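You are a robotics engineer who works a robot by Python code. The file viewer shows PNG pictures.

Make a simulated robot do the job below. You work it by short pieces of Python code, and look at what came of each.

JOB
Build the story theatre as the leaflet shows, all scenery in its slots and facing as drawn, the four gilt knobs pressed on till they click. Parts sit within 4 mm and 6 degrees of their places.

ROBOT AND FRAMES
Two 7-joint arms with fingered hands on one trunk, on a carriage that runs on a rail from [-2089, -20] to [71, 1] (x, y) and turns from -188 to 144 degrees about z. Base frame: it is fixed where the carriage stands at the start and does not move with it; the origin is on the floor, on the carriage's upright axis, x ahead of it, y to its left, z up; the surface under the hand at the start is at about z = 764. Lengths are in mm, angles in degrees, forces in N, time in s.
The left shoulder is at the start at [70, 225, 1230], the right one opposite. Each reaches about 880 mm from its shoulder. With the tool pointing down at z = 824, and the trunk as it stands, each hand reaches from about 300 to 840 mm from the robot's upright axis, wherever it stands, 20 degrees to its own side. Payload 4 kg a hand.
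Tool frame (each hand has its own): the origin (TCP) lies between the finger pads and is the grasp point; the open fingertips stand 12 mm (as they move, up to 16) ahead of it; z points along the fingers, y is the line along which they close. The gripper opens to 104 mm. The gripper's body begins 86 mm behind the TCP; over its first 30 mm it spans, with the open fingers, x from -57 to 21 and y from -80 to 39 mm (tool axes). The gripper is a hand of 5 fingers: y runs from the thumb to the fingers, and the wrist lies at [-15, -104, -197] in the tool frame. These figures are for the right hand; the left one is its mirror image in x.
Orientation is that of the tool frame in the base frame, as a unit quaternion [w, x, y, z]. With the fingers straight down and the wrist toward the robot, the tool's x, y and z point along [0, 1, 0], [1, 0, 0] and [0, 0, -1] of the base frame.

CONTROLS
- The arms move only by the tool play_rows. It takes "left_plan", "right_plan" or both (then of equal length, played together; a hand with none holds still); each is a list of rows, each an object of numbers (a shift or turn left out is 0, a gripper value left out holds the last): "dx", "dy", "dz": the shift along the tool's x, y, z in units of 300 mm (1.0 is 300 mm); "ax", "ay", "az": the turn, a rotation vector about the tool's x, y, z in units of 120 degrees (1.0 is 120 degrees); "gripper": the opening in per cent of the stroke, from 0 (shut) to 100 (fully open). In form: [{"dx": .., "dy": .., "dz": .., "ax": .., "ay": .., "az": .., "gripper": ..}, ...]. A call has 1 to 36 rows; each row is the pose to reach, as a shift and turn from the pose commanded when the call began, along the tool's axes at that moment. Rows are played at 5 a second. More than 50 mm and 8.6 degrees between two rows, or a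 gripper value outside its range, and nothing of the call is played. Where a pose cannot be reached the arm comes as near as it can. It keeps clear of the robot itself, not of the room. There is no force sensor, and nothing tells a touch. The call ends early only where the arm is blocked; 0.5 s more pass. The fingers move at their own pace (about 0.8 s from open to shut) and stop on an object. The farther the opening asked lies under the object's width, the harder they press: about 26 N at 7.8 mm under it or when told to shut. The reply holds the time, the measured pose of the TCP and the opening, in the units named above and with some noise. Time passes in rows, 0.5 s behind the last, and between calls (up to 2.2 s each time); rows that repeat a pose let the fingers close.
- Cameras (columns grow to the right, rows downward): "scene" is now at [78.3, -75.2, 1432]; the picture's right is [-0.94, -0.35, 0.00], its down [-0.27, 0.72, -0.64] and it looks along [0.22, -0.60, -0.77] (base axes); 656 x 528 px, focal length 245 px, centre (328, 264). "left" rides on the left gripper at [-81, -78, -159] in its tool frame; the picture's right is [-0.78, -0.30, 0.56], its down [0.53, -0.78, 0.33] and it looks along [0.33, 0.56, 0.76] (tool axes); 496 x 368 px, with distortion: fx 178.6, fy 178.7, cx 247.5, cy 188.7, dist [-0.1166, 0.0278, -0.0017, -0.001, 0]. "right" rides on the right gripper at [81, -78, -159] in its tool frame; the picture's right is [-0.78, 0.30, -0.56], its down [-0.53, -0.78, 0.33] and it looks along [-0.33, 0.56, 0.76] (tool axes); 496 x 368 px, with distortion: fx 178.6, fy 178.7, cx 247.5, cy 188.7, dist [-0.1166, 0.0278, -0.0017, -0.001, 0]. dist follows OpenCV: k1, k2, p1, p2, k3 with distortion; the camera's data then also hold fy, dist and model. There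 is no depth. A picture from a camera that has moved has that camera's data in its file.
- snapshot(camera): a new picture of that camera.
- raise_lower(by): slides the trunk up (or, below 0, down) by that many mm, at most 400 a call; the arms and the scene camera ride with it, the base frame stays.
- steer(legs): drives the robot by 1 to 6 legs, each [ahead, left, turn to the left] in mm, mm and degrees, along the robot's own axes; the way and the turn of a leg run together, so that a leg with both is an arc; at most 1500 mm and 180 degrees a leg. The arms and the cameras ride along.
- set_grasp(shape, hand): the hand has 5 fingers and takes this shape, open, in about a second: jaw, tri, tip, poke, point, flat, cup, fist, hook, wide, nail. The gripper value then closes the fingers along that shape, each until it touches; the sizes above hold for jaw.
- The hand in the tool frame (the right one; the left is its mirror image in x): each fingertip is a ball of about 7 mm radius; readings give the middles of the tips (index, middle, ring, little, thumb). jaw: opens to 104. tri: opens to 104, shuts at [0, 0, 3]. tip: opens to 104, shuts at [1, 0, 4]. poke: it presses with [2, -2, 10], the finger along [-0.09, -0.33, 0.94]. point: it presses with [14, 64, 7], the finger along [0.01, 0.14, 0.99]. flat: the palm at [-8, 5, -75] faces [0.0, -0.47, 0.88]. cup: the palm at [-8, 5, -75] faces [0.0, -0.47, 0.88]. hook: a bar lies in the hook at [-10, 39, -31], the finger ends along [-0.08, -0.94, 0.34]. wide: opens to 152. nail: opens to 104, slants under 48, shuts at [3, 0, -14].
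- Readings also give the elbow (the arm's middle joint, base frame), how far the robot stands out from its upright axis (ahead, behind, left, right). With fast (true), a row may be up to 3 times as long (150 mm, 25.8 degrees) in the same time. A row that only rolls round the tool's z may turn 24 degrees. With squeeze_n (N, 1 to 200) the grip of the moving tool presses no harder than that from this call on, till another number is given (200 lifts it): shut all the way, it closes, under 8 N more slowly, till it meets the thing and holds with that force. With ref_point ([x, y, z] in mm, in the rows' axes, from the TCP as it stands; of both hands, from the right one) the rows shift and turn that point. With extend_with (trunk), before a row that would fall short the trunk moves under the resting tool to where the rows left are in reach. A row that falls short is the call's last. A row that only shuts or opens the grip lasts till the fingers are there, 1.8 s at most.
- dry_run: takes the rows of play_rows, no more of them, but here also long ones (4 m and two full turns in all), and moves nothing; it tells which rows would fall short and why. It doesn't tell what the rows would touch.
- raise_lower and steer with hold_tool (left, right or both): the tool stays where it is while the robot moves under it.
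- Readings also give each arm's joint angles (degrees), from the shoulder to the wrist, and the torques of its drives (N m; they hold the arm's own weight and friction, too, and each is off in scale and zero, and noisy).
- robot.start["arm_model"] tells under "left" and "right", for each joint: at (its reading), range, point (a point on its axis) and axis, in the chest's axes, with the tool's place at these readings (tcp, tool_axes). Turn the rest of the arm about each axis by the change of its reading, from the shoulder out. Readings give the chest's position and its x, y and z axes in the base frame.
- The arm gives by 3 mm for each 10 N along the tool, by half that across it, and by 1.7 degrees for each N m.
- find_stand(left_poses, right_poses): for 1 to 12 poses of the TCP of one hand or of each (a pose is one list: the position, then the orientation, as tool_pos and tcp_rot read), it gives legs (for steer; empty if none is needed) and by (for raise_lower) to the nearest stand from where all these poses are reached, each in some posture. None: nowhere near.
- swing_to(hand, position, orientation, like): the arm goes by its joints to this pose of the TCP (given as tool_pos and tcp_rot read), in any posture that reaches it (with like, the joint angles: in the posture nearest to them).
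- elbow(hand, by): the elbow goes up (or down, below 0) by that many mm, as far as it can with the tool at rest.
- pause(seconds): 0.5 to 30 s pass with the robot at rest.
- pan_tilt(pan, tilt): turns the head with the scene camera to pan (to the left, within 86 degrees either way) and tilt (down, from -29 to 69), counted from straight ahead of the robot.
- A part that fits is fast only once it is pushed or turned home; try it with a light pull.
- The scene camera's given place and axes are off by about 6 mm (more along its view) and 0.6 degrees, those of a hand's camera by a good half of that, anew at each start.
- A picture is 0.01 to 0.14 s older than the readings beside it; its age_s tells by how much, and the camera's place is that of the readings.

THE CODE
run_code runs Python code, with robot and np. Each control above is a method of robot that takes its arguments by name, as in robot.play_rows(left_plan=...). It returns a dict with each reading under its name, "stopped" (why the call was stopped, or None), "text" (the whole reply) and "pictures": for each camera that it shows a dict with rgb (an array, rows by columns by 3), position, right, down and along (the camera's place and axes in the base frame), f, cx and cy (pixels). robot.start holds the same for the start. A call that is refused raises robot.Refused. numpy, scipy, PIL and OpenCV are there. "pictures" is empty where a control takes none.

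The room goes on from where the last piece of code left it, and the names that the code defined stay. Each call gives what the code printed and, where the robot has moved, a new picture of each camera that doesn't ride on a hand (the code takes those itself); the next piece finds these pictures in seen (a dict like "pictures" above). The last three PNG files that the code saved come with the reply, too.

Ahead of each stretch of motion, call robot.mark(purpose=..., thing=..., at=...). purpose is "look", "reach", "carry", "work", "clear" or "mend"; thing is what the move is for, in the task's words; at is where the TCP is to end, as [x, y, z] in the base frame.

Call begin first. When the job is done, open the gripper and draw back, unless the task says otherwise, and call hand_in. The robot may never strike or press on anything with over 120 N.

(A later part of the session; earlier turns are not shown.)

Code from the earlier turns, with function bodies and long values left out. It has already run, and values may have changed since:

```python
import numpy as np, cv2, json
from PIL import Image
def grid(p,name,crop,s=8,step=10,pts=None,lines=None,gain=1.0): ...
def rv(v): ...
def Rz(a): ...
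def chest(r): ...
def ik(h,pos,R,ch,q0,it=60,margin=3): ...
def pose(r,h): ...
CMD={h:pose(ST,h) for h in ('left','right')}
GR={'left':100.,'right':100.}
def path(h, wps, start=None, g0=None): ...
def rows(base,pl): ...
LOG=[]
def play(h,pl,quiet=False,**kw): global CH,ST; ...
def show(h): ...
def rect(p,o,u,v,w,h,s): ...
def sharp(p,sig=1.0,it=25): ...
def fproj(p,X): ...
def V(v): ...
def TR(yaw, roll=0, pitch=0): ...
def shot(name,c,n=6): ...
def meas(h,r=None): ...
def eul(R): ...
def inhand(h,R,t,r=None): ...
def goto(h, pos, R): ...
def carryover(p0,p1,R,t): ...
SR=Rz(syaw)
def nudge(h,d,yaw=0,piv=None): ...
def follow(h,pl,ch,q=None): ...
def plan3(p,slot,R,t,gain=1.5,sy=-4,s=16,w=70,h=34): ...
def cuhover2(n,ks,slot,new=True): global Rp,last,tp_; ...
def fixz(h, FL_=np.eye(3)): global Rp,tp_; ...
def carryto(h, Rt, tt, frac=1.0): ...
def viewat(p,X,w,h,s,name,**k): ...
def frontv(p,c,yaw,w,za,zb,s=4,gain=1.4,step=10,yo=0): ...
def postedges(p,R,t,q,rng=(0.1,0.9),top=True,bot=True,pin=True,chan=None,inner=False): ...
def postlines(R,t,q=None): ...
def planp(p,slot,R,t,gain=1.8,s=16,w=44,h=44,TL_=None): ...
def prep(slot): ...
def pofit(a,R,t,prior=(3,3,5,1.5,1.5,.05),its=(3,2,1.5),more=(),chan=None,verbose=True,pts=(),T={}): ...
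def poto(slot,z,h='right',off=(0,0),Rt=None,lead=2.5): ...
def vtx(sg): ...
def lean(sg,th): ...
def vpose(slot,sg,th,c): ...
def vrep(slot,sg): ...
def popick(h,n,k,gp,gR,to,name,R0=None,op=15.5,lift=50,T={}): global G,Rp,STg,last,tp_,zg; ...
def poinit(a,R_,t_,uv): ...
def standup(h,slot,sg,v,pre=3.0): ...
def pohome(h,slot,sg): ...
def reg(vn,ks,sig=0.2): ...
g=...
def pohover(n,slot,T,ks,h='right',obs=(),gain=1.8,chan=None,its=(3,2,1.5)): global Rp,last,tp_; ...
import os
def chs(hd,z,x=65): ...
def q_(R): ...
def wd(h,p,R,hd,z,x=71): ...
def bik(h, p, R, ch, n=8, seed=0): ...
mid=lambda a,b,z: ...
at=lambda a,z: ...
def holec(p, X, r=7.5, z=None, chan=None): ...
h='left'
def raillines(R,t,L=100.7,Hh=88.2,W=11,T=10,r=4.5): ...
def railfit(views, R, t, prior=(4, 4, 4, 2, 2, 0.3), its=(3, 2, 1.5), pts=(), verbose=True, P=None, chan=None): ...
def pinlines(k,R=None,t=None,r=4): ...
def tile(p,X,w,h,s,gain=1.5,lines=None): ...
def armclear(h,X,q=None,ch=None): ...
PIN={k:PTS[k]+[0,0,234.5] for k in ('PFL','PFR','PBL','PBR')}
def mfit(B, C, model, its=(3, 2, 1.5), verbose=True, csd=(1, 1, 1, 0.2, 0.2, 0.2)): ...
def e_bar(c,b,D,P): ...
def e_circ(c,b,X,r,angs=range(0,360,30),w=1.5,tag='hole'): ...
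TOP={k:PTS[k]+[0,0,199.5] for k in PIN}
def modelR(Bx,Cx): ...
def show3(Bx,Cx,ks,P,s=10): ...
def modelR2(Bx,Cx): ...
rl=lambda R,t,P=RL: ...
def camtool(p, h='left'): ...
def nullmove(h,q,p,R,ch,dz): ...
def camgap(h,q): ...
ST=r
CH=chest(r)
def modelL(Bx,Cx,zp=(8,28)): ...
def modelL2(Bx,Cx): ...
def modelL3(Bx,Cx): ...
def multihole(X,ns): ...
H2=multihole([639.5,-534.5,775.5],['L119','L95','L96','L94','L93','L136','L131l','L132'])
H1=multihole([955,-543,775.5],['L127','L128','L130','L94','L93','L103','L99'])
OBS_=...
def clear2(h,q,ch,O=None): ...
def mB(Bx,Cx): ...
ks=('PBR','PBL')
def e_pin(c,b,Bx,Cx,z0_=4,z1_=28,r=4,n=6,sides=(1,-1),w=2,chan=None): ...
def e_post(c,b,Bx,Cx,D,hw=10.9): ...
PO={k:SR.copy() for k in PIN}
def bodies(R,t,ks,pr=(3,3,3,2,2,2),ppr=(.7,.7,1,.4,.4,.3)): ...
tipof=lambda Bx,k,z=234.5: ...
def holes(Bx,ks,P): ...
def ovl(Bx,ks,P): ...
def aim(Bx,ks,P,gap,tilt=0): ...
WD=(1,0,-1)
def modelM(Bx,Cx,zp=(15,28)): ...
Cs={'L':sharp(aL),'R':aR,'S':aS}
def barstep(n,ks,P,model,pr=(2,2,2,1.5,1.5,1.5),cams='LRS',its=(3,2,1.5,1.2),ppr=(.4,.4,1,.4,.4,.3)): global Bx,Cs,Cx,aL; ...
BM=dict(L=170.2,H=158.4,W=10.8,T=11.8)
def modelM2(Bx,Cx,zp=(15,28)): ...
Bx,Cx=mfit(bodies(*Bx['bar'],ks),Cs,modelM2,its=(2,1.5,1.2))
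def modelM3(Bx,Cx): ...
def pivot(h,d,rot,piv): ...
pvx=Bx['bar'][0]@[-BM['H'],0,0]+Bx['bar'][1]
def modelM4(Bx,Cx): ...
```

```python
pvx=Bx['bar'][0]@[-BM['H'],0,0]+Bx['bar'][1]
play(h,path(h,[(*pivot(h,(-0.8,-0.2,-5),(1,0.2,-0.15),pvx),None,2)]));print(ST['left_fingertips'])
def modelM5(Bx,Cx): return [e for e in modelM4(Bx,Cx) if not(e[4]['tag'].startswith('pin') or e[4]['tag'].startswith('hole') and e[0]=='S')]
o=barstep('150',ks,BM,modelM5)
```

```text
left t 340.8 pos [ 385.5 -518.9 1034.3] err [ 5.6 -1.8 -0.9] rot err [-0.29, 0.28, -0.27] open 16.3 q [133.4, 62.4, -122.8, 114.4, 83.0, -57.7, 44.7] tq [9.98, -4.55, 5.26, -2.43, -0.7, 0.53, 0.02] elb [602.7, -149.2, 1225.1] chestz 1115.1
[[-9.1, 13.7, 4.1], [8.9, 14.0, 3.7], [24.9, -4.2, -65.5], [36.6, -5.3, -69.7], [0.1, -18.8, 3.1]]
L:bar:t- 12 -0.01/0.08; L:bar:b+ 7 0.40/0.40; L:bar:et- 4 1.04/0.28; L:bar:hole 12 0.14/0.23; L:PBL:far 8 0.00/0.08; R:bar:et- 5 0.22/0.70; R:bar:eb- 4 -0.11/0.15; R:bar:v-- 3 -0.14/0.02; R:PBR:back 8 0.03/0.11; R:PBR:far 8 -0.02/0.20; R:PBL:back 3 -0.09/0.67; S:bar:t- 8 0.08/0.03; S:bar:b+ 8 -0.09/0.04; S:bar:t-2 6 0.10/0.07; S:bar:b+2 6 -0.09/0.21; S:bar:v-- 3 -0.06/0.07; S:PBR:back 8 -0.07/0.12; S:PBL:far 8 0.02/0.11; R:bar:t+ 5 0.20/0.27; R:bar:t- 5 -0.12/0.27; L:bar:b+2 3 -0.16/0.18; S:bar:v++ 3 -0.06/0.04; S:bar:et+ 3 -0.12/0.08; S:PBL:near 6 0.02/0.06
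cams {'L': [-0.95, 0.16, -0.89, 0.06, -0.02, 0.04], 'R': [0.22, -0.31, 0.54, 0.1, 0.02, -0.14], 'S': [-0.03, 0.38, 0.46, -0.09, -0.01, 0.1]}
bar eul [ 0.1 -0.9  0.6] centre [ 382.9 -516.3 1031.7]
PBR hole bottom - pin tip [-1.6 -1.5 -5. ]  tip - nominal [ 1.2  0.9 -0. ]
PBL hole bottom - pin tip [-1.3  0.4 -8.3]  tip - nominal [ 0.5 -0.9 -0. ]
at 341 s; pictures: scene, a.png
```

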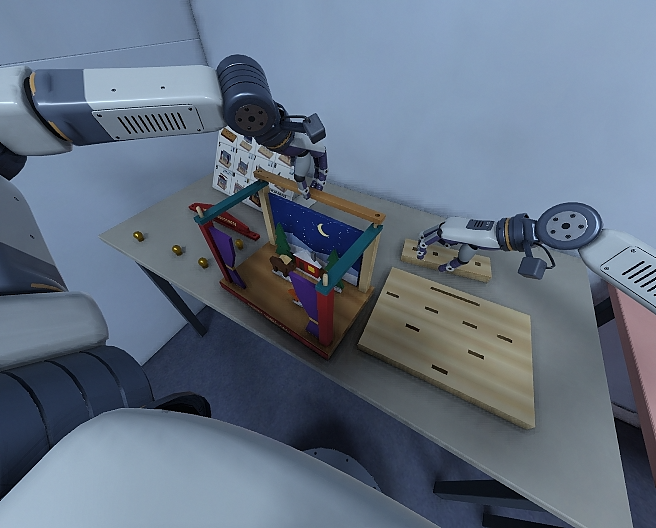

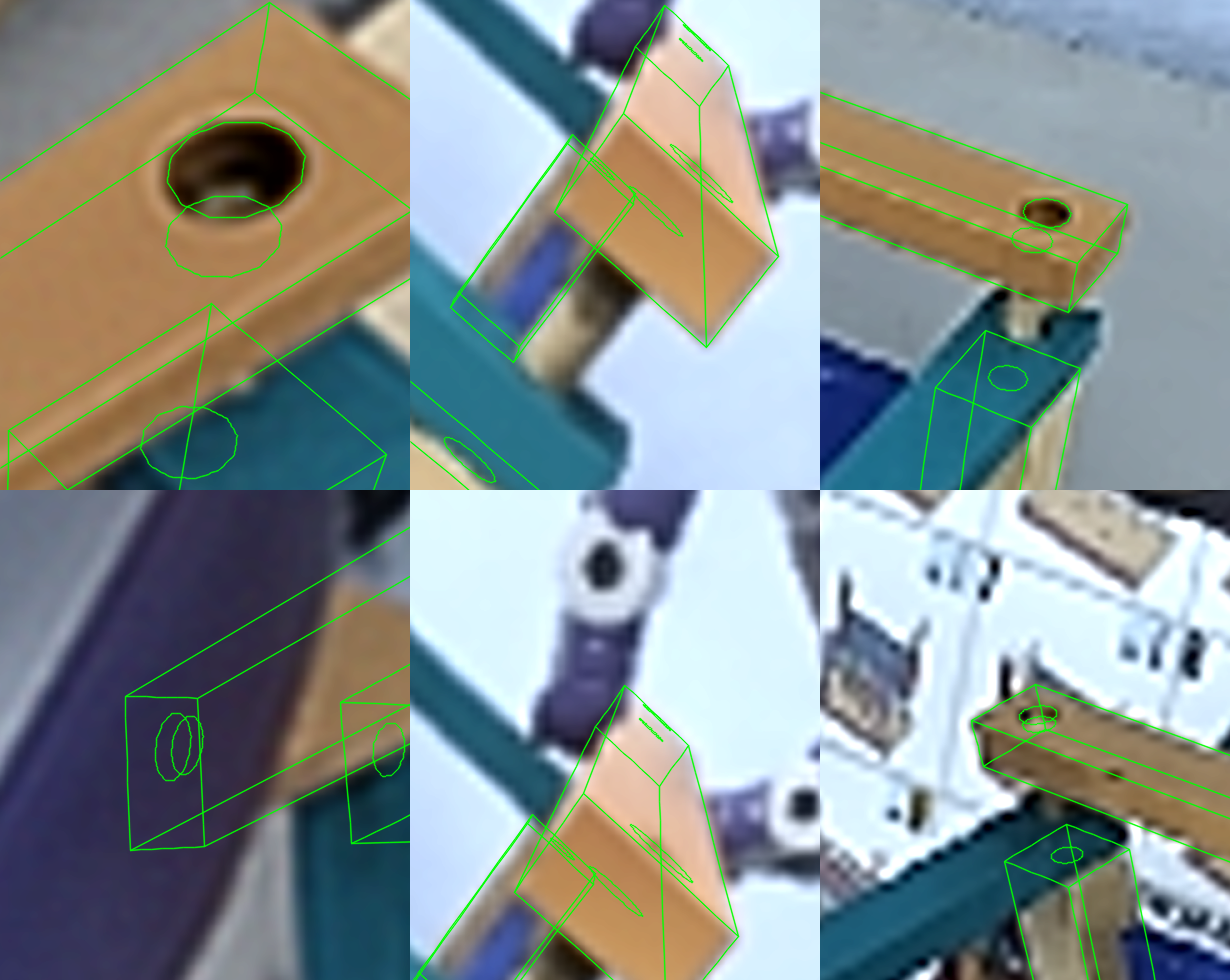

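```python
pvx=Bx['bar'][1]
w=pivot(h,(0.3,0.4,-11),(0,-0.4,0),pvx);play(h,path(h,[(*w,None,4),(w[0]+[0,0,-7],w[1],None,3.5)]));print(ST['left_fingertips'])
aR=shot('R151','right',8);aS=shot('S151','scene',8);aL=shot('L151','left',8)
cB_=mid('PBR','PBL',1015.3);LN=rl(SR,cB_,BM)
viewat(aR,cB_-[150,0,0],110,90,10,'a.png',gain=1.3,lines=LN,step=0)
viewat(aS,cB_-[20,0,0],170,100,7,'b.png',gain=1.5,lines=LN,step=0)
```

```text
left t 342.3 pos [ 385.  -518.1 1017.5] err [ 4.8 -1.3  0.3] rot err [-0.17, 0.22, -0.26] open 16.9 q [131.7, 62.8, -123.3, 115.2, 80.6, -56.6, 45.9] tq [7.66, -5.23, 3.75, -1.95, -0.28, 0.19, -0.07] elb [604.5, -152.5, 1220.0] chestz 1114.2
[[-9.1, 13.7, 4.1], [8.9, 14.0, 3.7], [25.1, -4.9, -64.9], [36.9, -6.6, -70.6], [0.1, -17.4, 2.7]]
at 342 s; pictures: scene, a.png, b.png
```

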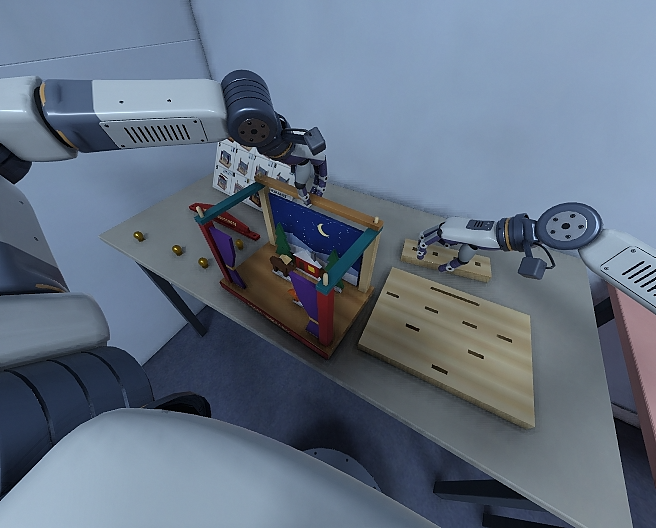

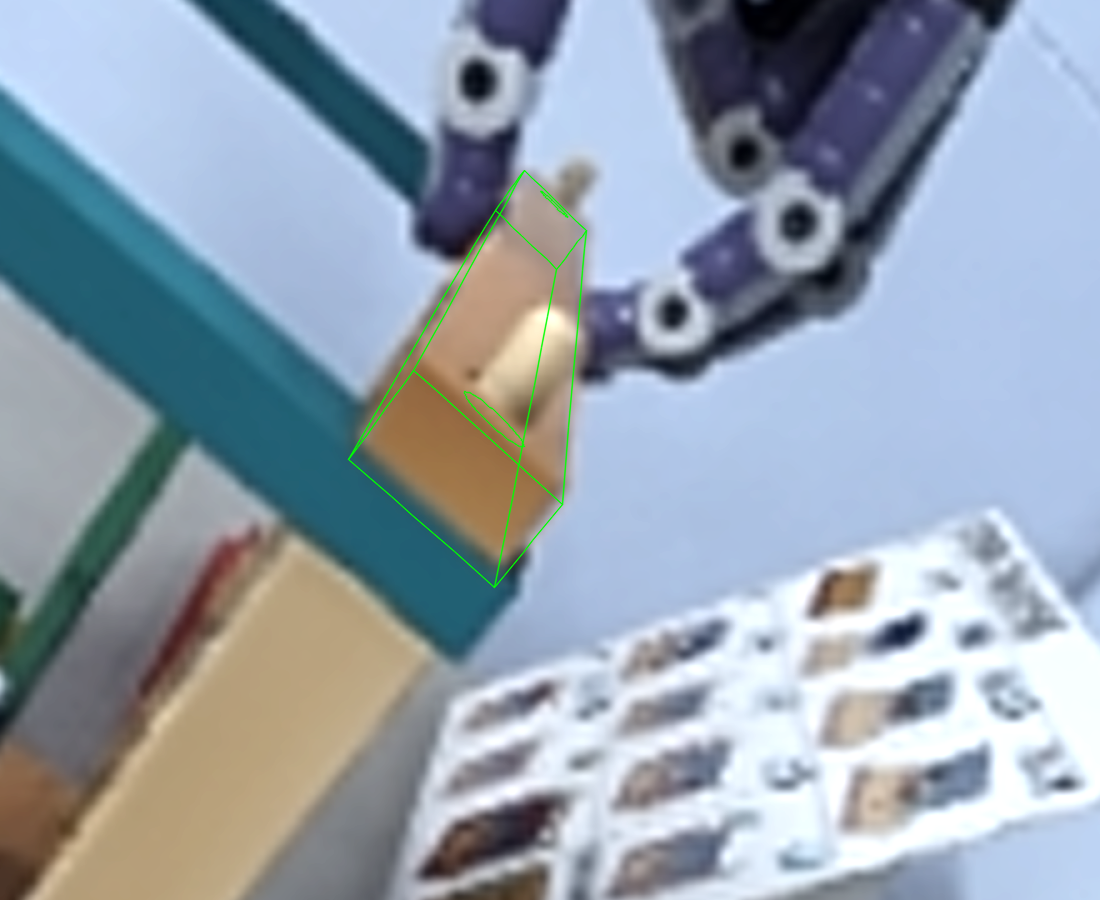

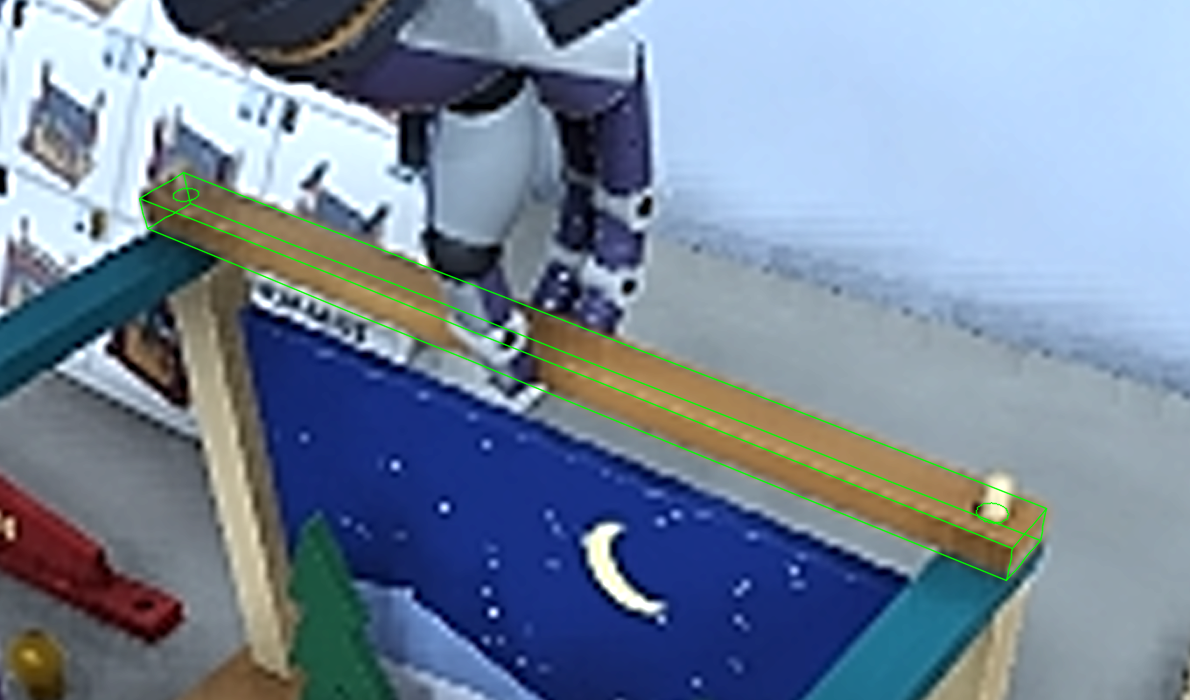

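```python
cH=(H1+H2)/2;cH[2]=775.5;yH=np.degrees(np.arctan2(*(H1-H2)[1::-1]));RH=Rz(yH);print(cH,yH)
def hdlines(R,t,Q):
    hw,x1,z1,z2=Q;o=rl(R,t,BM)
    for y in(-hw,hw): o.append([R@[x,y,z]+t for x,z in((-x1,0),(-x1,z1),(0,z2),(x1,z1),(x1,0))])
    return o+[[R@[x,-hw,z]+t,R@[x,hw,z]+t] for x,z in((-x1,z1),(0,z2),(x1,z1))]
def e_ped(c,b,Q,D):
    hw,x1,z1,z2=Q
    E={'f-':((-x1,hw,z1),(0,hw,z2)),'f+':((0,hw,z2),(x1,hw,z1)),'k-':((-x1,-hw,z1),(0,-hw,z2)),'k+':((0,-hw,z2),(x1,-hw,z1)),'e-':((-x1,-hw,z1),(-x1,hw,z1))}
    return [(c,b,*E[k],dict(n=v[2],t0=v[0],t1=v[1],tag=k,chan=(v[3] if len(v)>3 else None))) for k,v in D.items()]
QH=[4.5,137,12,42]
def fview(p,y,s=3.4): return g(rect(p,cH+RH@[180,y,-20],-RH[:,0],np.array([0,0,1.]),360,80,s),1.6)
ims=[fview(sharp(V(n)) if n[0]=='L' else V(n),4.5) for n in ('L131l','L127','L119','S142','L132')]
ims=[np.ascontiguousarray(i) for i in ims]
for im in ims:
    for x in range(-160,161,20):
        for z in range(-10,60,10): cv2.circle(im,(int((180-x)*3.4),int((60-z)*3.4)),1,(0,255,255),-1)
Image.fromarray(np.vstack(ims)).save('a.png')
grid(sharp(V('L142')),'b.png',(180,245,390,325),6,gain=2,lines=hdlines(RH,cH,QH),step=0)
```

```text
[ 797.1 -538.8  775.5] -1.2910246587125263
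at 342 s; pictures: a.png, b.png
```

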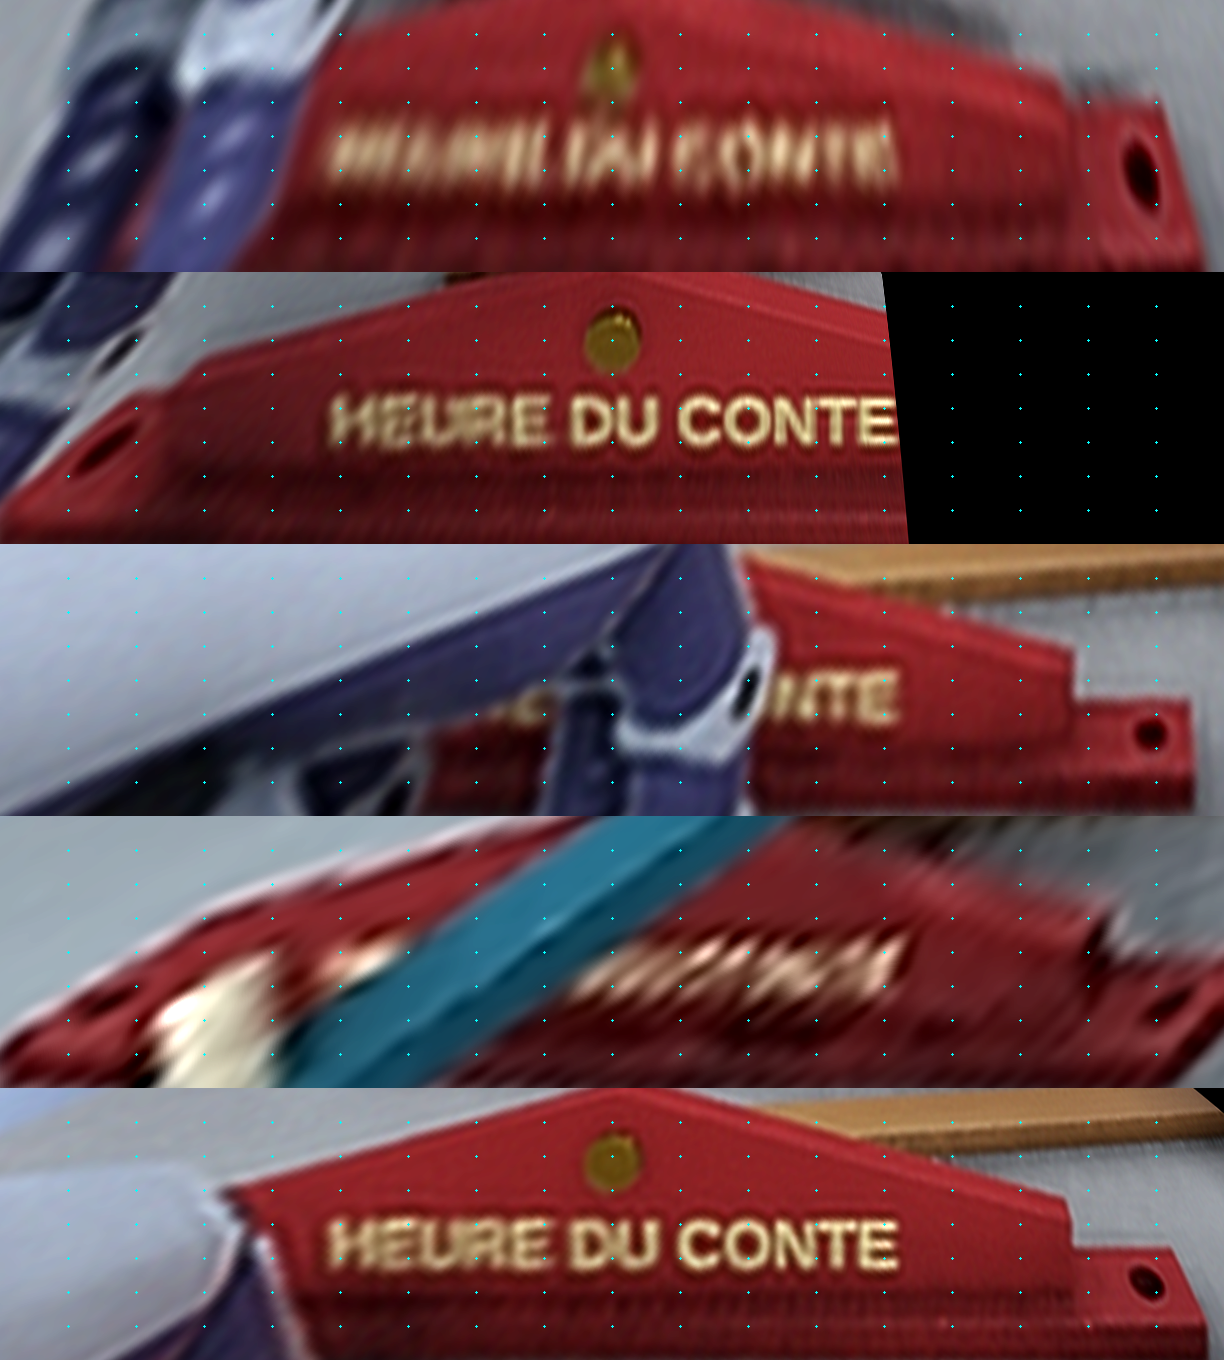

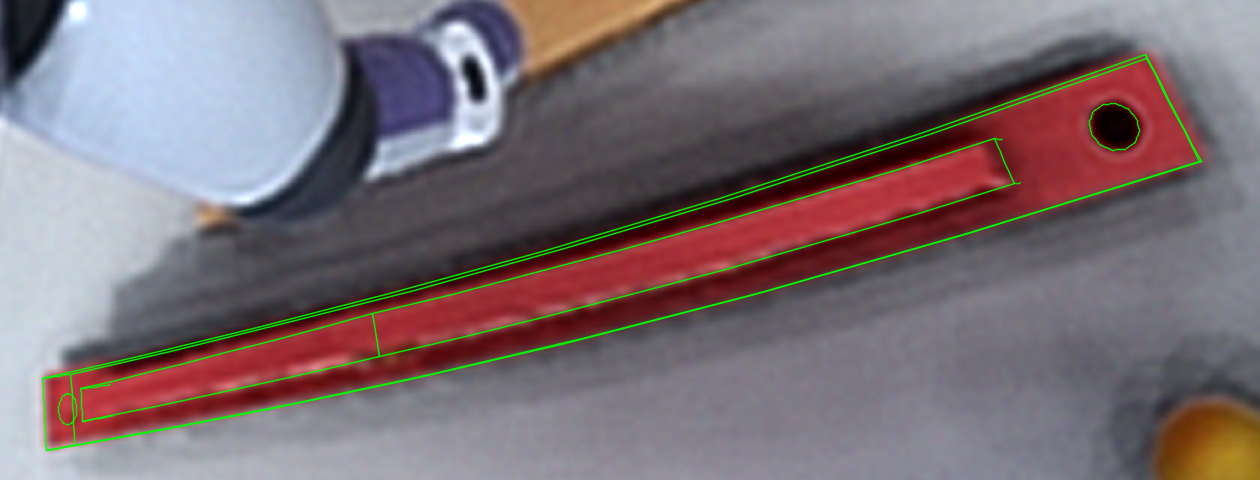

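```python
QH=[4.0,135,21,55]
print([fproj(aR,PIN[k][None])[0] for k in ('PFR','PFL')])
OALL=np.vstack([OBS_,[PIN['PFR'],PIN['PBR']],[PIN['PBL']*t+PIN['PBR']*(1-t) for t in(.25,.5,.75)]])
p,R=CMD[h]
for roll,s in ((10,250),(10,300),(14,300)):
    gH=cH+[0,0,31.5];RHt=TR(yH,roll,3.5)
    pl=path(h,[(p+[0,0,26],R,36,26),(p+[40,0,58],R,34,35),((620,-525,1075),TR(-3,4,3),30,42),((745,-532,1000),TR(yH,8,3.5),30,42),(gH+[-5,0,60],RHt,30,42),(gH,RHt,30,30)])
    o=follow(h,pl,CH);print('reach',[(round(m),clear2(h,q,CH,OALL)) for q,e,m in o],o[-1][0])
    RP=TR(-3.83,roll,3.5);P1=mid('PFR','PFL',1090)+[s,0,0]
    pl2=path(h,[((788,-520,950),RHt,0,42),((745,-430,1080),RP,0,42),(P1,RP,0,42)],start=(gH,RHt));o2=follow(h,pl2,CH,o[-1][0]);print('lift',[(round(m),clear2(h,q,CH,OALL),camgap(h,q)) for q,e,m in o2],o2[-1][0])
    ch3=(CH[0]-[s,0,0],CH[1]);pl3=path(h,[(mid('PFR','PFL',1047),RP,0,15)],start=(P1-[s,0,0],RP));o3=follow(h,pl3,ch3,o2[-1][0]);print('put',[(round(m),clear2(h,q,ch3,OALL),camgap(h,q)) for q,e,m in o3],o3[-1][0])
    pr,Rr_=meas('right');print('right',ik('right',pr,Rr_,ch3,ST['right_joint angles']))
```

```text
[array([  83.8, -125.4]), array([208.3,  -6.9])]
reach [(25, 224), (26, 229), (26, 236), (26, 229), (26, 225), (25, 224), (25, 227), (26, 233), (25, 227), (24, 223), (24, 221), (24, 221), (23, 209), (23, 198), (24, 189), (25, 177), (26, 170), (28, 163), (29, 156)] [  88.6   66.4 -117.2   45.6  134.5  -32.1  -50.5]
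lift [(26, 171, 106), (24, 186, 106), (22, 202, 106), (22, 216, 106), (22, 232, 106), (23, 248, 105), (26, 264, 104), (26, 282, 102), (24, 280, 103), (22, 279, 104), (20, 280, 104), (19, 284, 104)] [ 151.1  103.4 -108.   109.1   84.4  -92.7   -6.9]
put [(20, 290, 105), (20, 282, 105), (21, 273, 105)] [ 149.1  108.5 -110.9  112.5   81.6  -88.5   -8. ]
right (array([ 82.5,  -0.4, -83.5,  63.1,  98.8, -41.8, -23.3]), 0.011944965230158254)
reach [(25, 224), (26, 229), (26, 236), (26, 229), (26, 225), (25, 224), (25, 227), (26, 233), (25, 227), (24, 223), (24, 221), (24, 221), (23, 209), (23, 198), (24, 189), (25, 177), (26, 170), (28, 163), (29, 156)] [  88.6   66.4 -117.2   45.6  134.5  -32.1  -50.5]
lift [(26, 171, 106), (24, 186, 106), (22, 202, 106), (22, 216, 106), (22, 232, 106), (23, 248, 105), (26, 264, 104), (26, 282, 102), (23, 285, 102), (20, 290, 102), (19, 297, 101)] [ 151.3  102.5 -108.4   99.5   84.3  -91.6  -15.6]
put [(19, 283, 101), (20, 276, 101), (20, 269, 102)] [ 149.6  107.4 -111.1  102.8   82.2  -87.4  -16.5]
right (array([ 82.5, -10.3, -82.3,  50.5, 100.2, -42.5, -27.4]), 0.26641294047672504)
reach [(25, 224), (26, 229), (26, 236), (26, 229), (26, 225), (25, 224), (25, 227), (26, 233), (25, 227), (24, 223), (24, 221), (24, 221), (23, 207), (22, 195), (22, 185), (22, 173), (23, 166), (25, 159), (26, 153)] [  91.4   67.6 -120.5   50.7  126.6  -27.2  -44.2]
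lift [(23, 167, 107), (21, 181, 107), (20, 196, 107), (20, 210, 106), (20, 225, 106), (22, 240, 106), (25, 258, 105), (25, 276, 103), (22, 280, 103), (20, 285, 102), (18, 293, 101)] [ 151.8  103.3 -108.7  102.5   80.9  -91.2  -15.8]
put [(19, 278, 101), (19, 270, 101), (20, 262, 102)] [ 150.   108.2 -111.4  105.8   78.7  -87.1  -16.6]
right (array([ 82.5, -10.3, -82.3,  50.5, 100.2, -42.5, -27.4]), 0.26641294047672504)
at 342 s; pictures: none, as the robot has not moved
```

```python
def play2(plL,plR,**kw):
    global ST,CH
    n=max(len(plL),len(plR));plL=plL+[plL[-1]]*(n-len(plL));plR=plR+[plR[-1]]*(n-len(plR))
    r=robot.play_rows(left_plan=rows(CMD['left'],plL),right_plan=rows(CMD['right'],plR),**kw);ST=r;CH=chest(r);LOG.append(r['text'])
    for hh,pl in(('left',plL),('right',plR)):
        GR[hh]=pl[-1][2];CMD[hh]=pose(r,hh) if r['stopped'] else (pl[-1][0],pl[-1][1]);show(hh)
    if r['stopped']: print('STOPPED',r['stopped'])
plR=path('right',[((95,-505,1020),TR(105,0,25),36,12)]);o=follow('right',plR,CH);print([round(m) for q,e,m in o],o[-1][0])
print(ik('right',*plR[-1][:2],(CH[0]-[250,0,0],CH[1]),o[-1][0]))
gH=cH+[0,0,31.5];RHt=TR(yH,10,3.5)
robot.mark(purpose="clear",thing="back beam",at=[float(x) for x in p+[40,0,58]])
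play(h,path(h,[(p+[0,0,1.5],R,34)]),quiet=True)
robot.mark(purpose="reach",thing="header",at=[float(x) for x in gH])
pl=path(h,[(p+[0,0,26],R,36,26),(p+[40,0,58],R,34,35),((620,-525,1075),TR(-3,4,3),30,42),((745,-532,1000),TR(yH,8,3.5),30,42),(gH+[-14,2,58],RHt,30,42)])
play2(pl,plR);print(clear2(h,ST['left_joint angles'],CH,OALL))
aL=shot('L152','left',8);aS=shot('S152','scene',8);aR=shot('R152','right',8)
grid(sharp(aL),'a.png',(150,110,440,320),4,gain=1.8,lines=hdlines(RH,cH,QH),step=0)
LN=[l for k in PIN for l in pinlines(k)]+rl(SR,cB_,BM)
grid(aR,'b.png',(60,20,380,260),4,gain=1.2,lines=LN,step=0)
```

```text
[50, 50, 49, 46, 44, 42, 40, 38, 36] [ 78.3  38.3 -66.4  93.2 127.9 -64.2 -52. ]
(array([ 84.8,   0.7, -73.4,  64.6, 119.4, -54.5, -47. ]), 0.006943627008736961)
left t 346.9 pos [ 786.2 -539.8  862.8] err [ 3.1 -3.  -2.2] rot err [-0.18, 0.2, -0.07] open 32.0 q [97.1, 70.4, -115.6, 53.5, 119.3, -36.6, -38.3] tq [11.09, -1.94, 3.88, -1.24, 0.11, 0.66, 0.06] elb [621.6, -146.5, 1123.3] chestz 1115.6
right t 346.9 pos [  94.3 -508.7 1013. ] err [-0.7 -3.7 -7. ] rot err [0.03, -0.12, -0.43] open 37.1 q [77.2, 38.5, -66.0, 92.8, 127.5, -64.1, -52.8] tq [15.45, 1.69, 9.11, 1.24, 0.79, 0.51, 0.06] elb [-321.2, -380.6, 1063.7] chestz 1115.6
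174
at 347 s; pictures: scene, a.png, b.png
```

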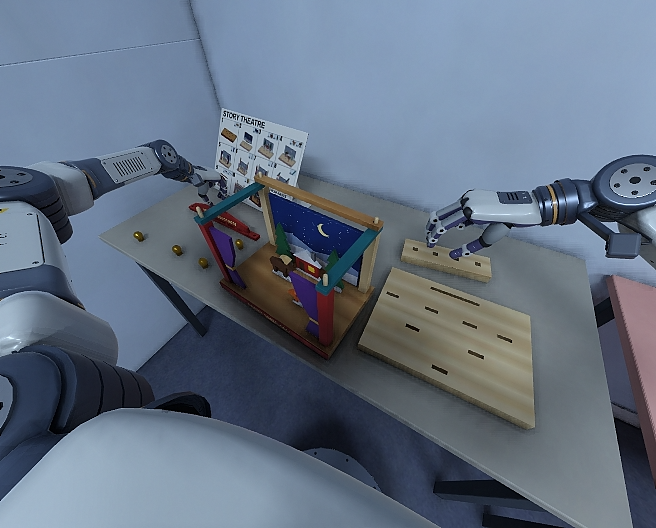

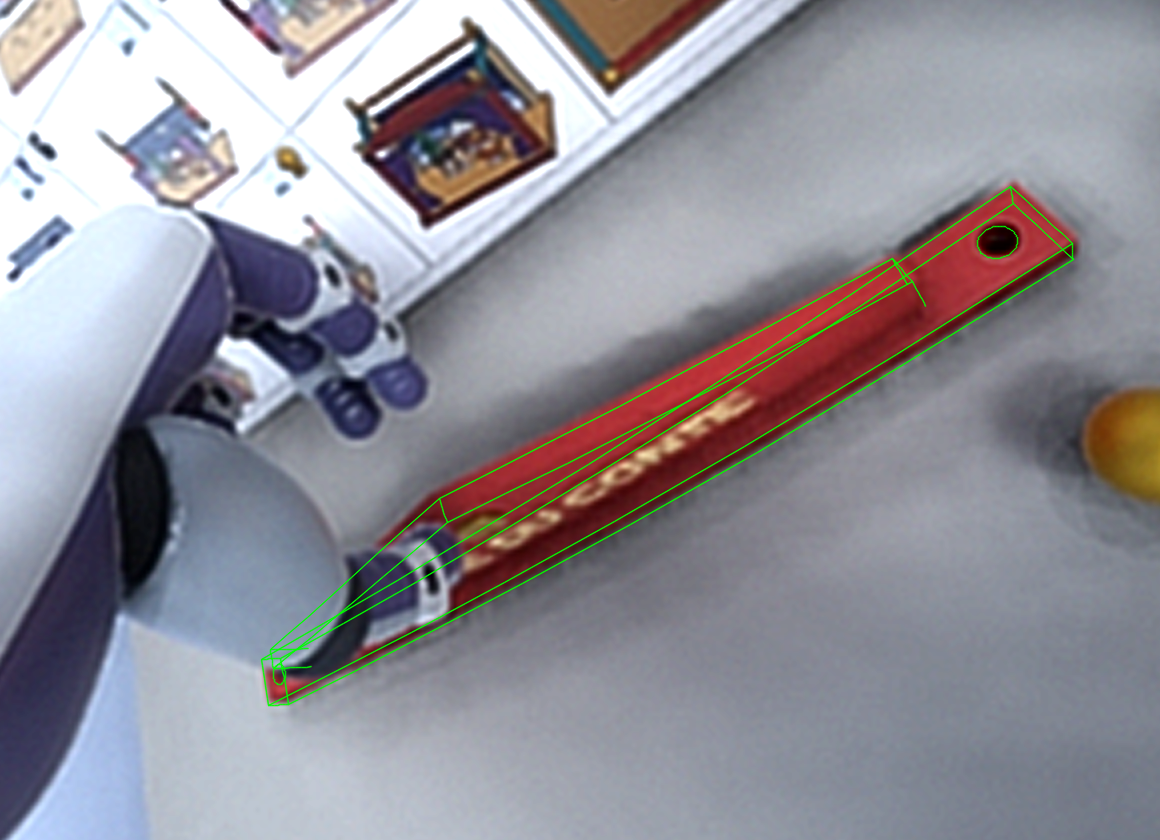

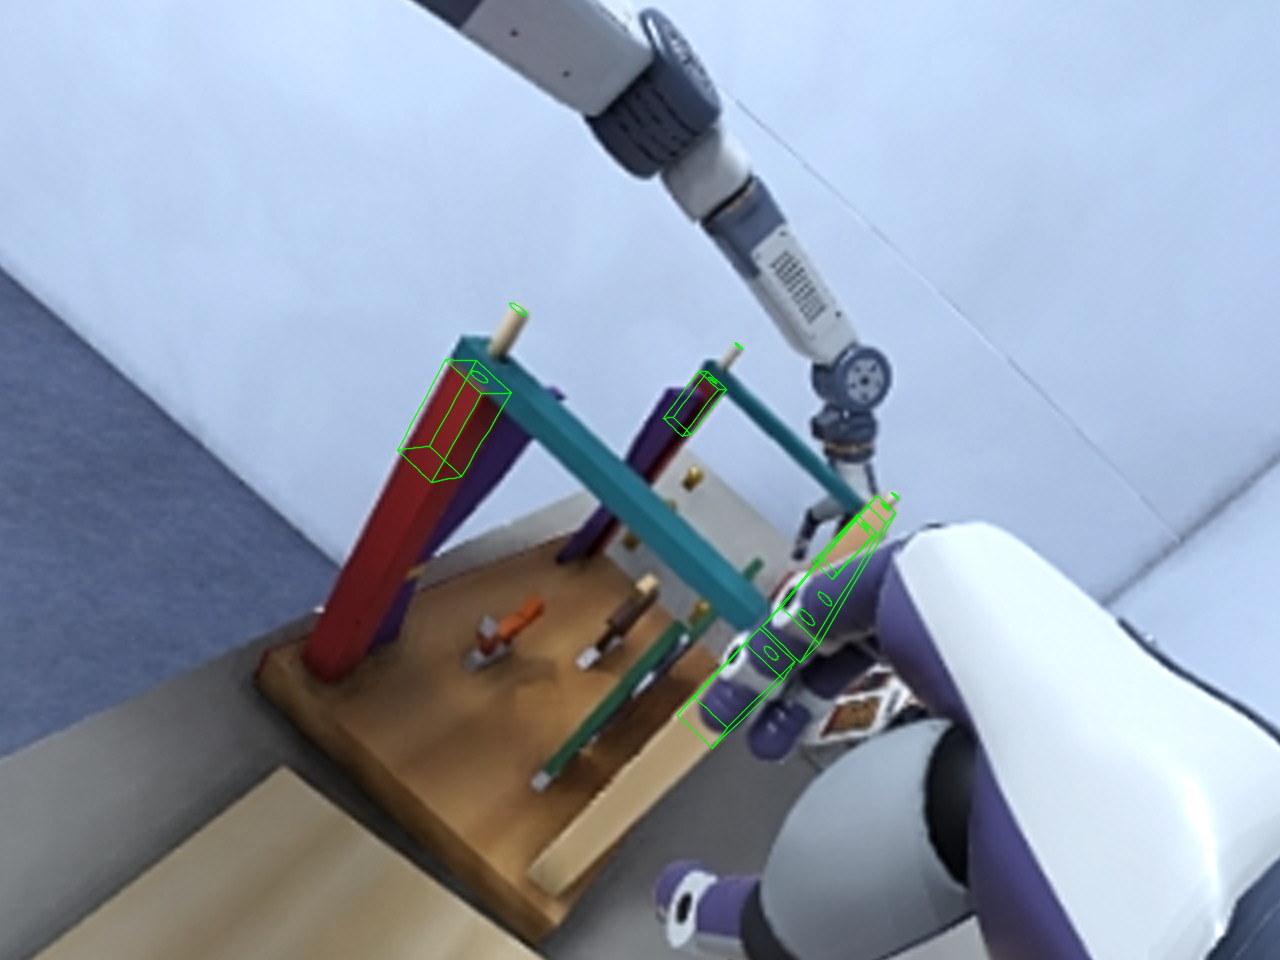

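```python
gH=cH+[-0.6,-0.6,31.5]
w=goto(h,gH+[-2,0,24],RHt);play(h,path(h,[(*w,26,18)]))
w=goto(h,gH,RHt);play(h,path(h,[(*w,20,12)]))
play(h,path(h,[(None,None,0)]),squeeze_n=18);print(ST['left_fingertips'],clear2(h,ST['left_joint angles'],CH,OALL))
ag=shot('L153g','left',8)
RE=(1,-1,0)
def mH0(Bx,Cx): return e_bar('L','bar',{'b+':(.03,.42,12,RE),'t-':(.01,.06,3,RE),'et-':(.2,.8,4,RE)},BM)+e_circ('L','bar',(-BM['H'],0,0),4.7)+e_ped('L','bar',QH,{'k-':(.1,.7,10,RE)})
Bx,Cx=mfit({'bar':[RH,cH,(.5,.1,1.5,2,2,.05)]},{'L':sharp(ag)},mH0,csd=(.01,)*6);Rr,tr=Bx['bar'];print(eul(Rr),tr,inhand(h,Rr,tr))
robot.mark(purpose="carry",thing="header",at=[395.,-340.,1047.])
p,R=CMD[h];play(h,path(h,[(p+[0,0,12],R,None,6),(p+[-2,3,42],R,None,15)]));print(ST['left_fingertips'])
aL=shot('L153l','left',8);R_,t_=carryover(ag,aL,Rr,tr)
grid(sharp(aL),'a.png',(150,90,460,310),4,gain=1.8,lines=hdlines(R_,t_,QH),step=0)
aS=shot('S153','scene',8);viewat(aS,t_,110,80,10,'b.png',gain=1.5,lines=hdlines(R_,t_,QH),step=0)
```

```text
left t 347.7 pos [ 792.7 -538.7  828.9] err [ 1.3 -2.3 -4.3] rot err [-0.13, -0.06, -0.21] open 25.3 q [92.5, 68.3, -117.1, 49.4, 127.4, -33.4, -44.9] tq [11.22, -0.82, 3.9, -1.87, 0.11, 0.58, 0.03] elb [617.1, -159.6, 1112.5] chestz 1114.7
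left t 348.8 pos [ 797.9 -539.8  808.3] err [ 2.6 -2.7 -3. ] rot err [-0.2, 0.17, 0.22] open 20.2 q [86.8, 66.3, -113.5, 44.9, 132.2, -32.9, -49.4] tq [11.24, 0.2, 3.56, -1.86, 0.18, 0.6, 0.04] elb [614.0, -166.9, 1099.0] chestz 1114.7
left t 349.9 pos [ 798.1 -539.5  808.2] err [ 2.8 -2.4 -3.1] rot err [-0.2, 0.17, 0.22] open 2.5 q [86.8, 66.4, -113.6, 45.0, 132.1, -32.9, -49.4] tq [10.86, 0.38, 3.66, -2.23, 0.36, 0.58, 0.01] elb [614.0, -166.9, 1099.0] chestz 1114.7
[[-8.5, 7.2, 4.3], [8.7, 8.7, 4.7], [25.1, -6.4, -56.0], [35.9, -8.1, -63.5], [-0.5, -10.8, 3.4]] 156
L:bar:b+ 12 0.03/0.16; L:bar:t- 3 -0.27/0.04; L:bar:et- 4 1.09/0.03; L:bar:hole 12 -0.08/0.37; L:bar:k- 10 -0.07/0.16
cams {'L': [0.0, 0.0, -0.0, 0.0, -0.0, 0.0]}
[-1.3  4.   0.1] [ 794.9 -539.5  775.5] (array([[ 1. ,  0. ,  0.2],
       [ 0. , -1. ,  0.1],
       [ 0.2, -0.1, -1. ]]), array([-8.7, -2. , 31.6]))
left t 351.3 pos [ 797.6 -535.7  850.7] err [ 4.3 -1.6 -2.6] rot err [-0.2, 0.17, 0.22] open 0.8 q [94.6, 69.4, -115.2, 49.8, 123.8, -36.4, -42.6] tq [11.38, -1.04, 4.0, -1.77, 0.22, 0.58, 0.02] elb [618.9, -152.8, 1113.9] chestz 1114.7
[[-9.5, 7.5, 3.4], [5.6, 7.2, 5.3], [24.9, -4.6, -65.7], [37.4, -5.9, -70.8], [-1.1, -9.4, 2.8]]
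at 351 s; pictures: scene, a.png, b.png
```

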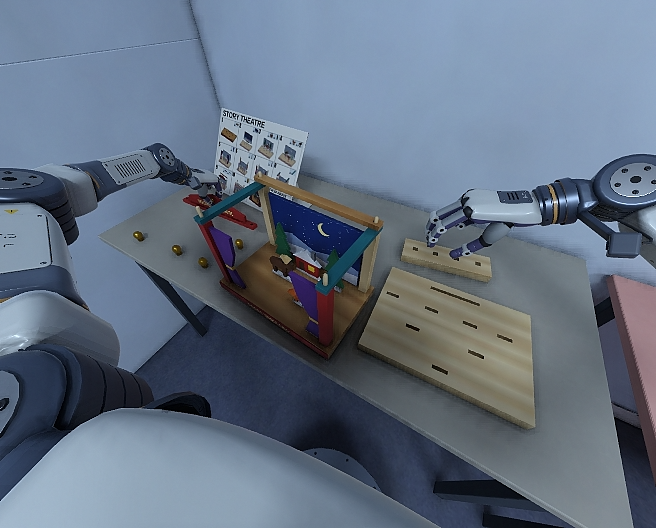

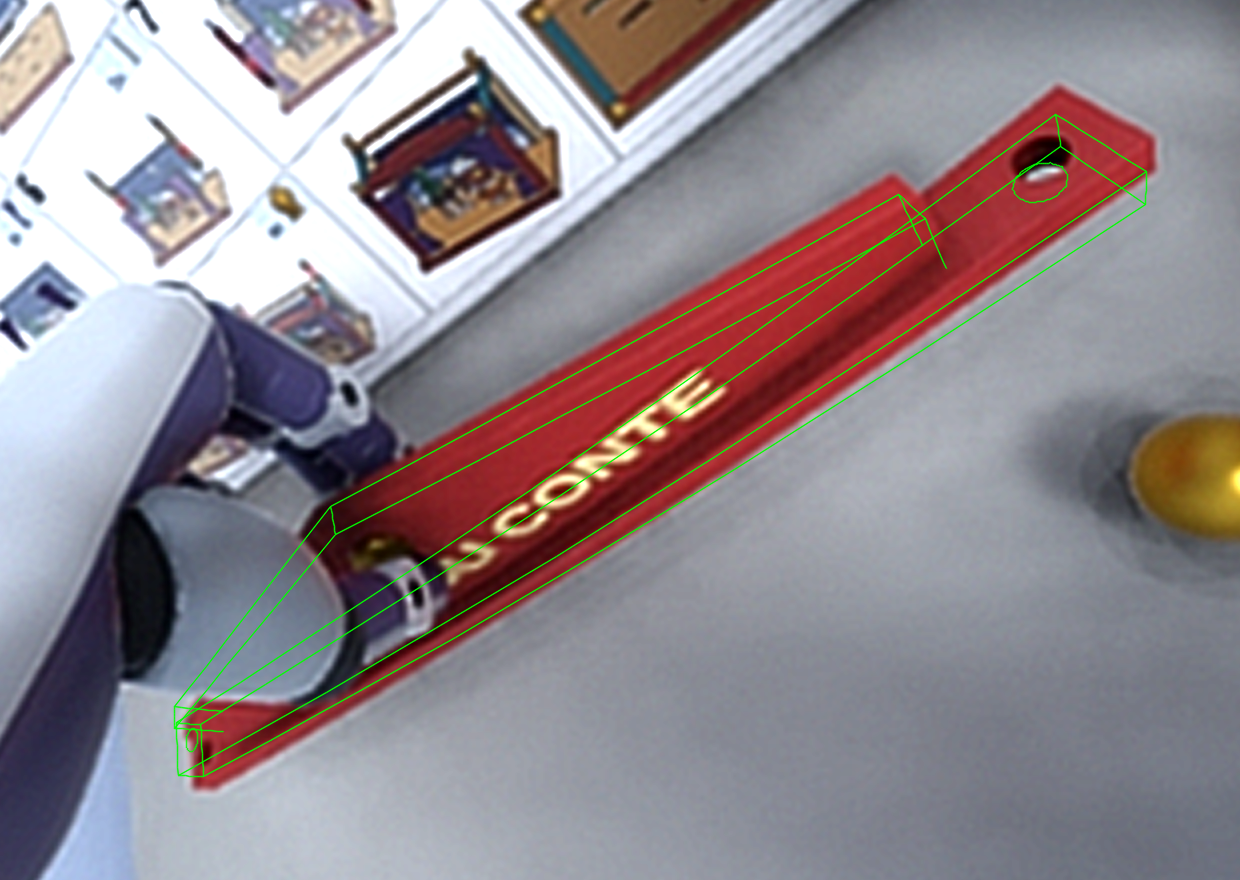

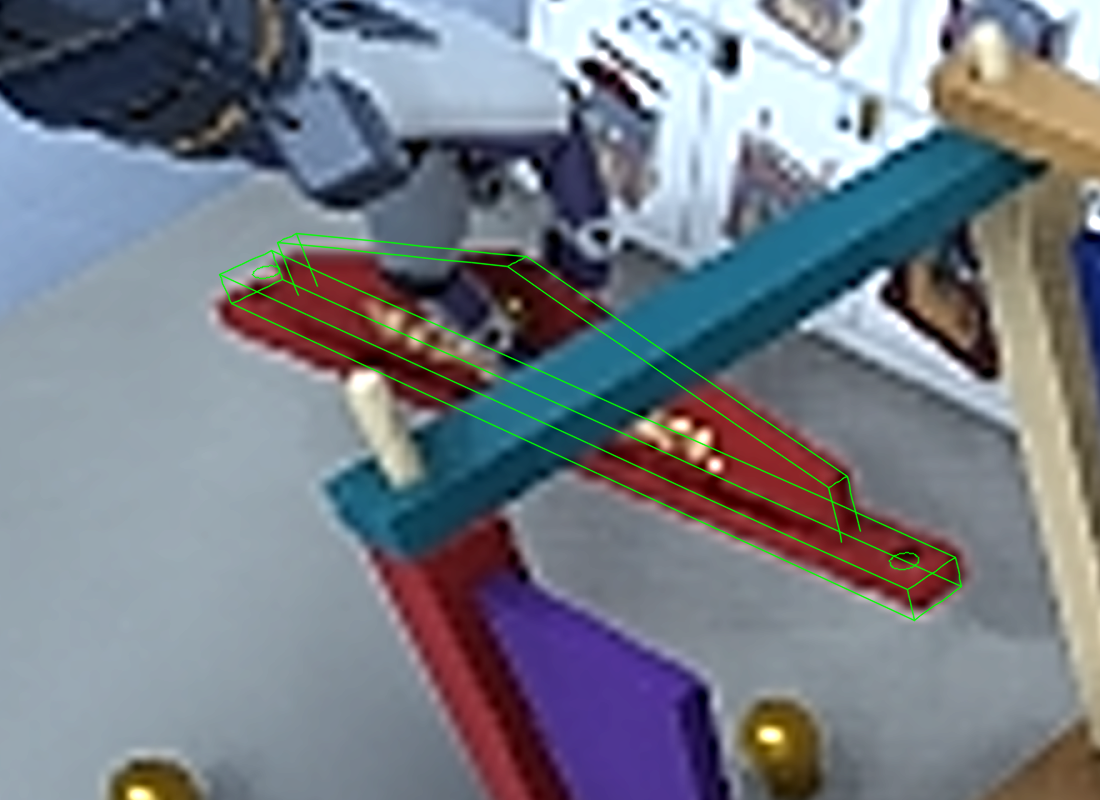

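```python
import inspect
print(R_,t_,eul(R_))
LN=hdlines(R_,t_,QH)
grid(aL,'a.png',(0,0,496,368),3,gain=1.3,lines=LN,step=0)
viewat(aS,t_,160,100,8,'b.png',gain=1.4,lines=LN,step=0)
```

```text
[[ 1.   0.   0. ]
 [-0.   1.  -0.1]
 [-0.   0.1  1. ]] [ 795.9 -537.5  818.4] [-1.4  4.   0.1]
at 351 s; pictures: a.png, b.png
```

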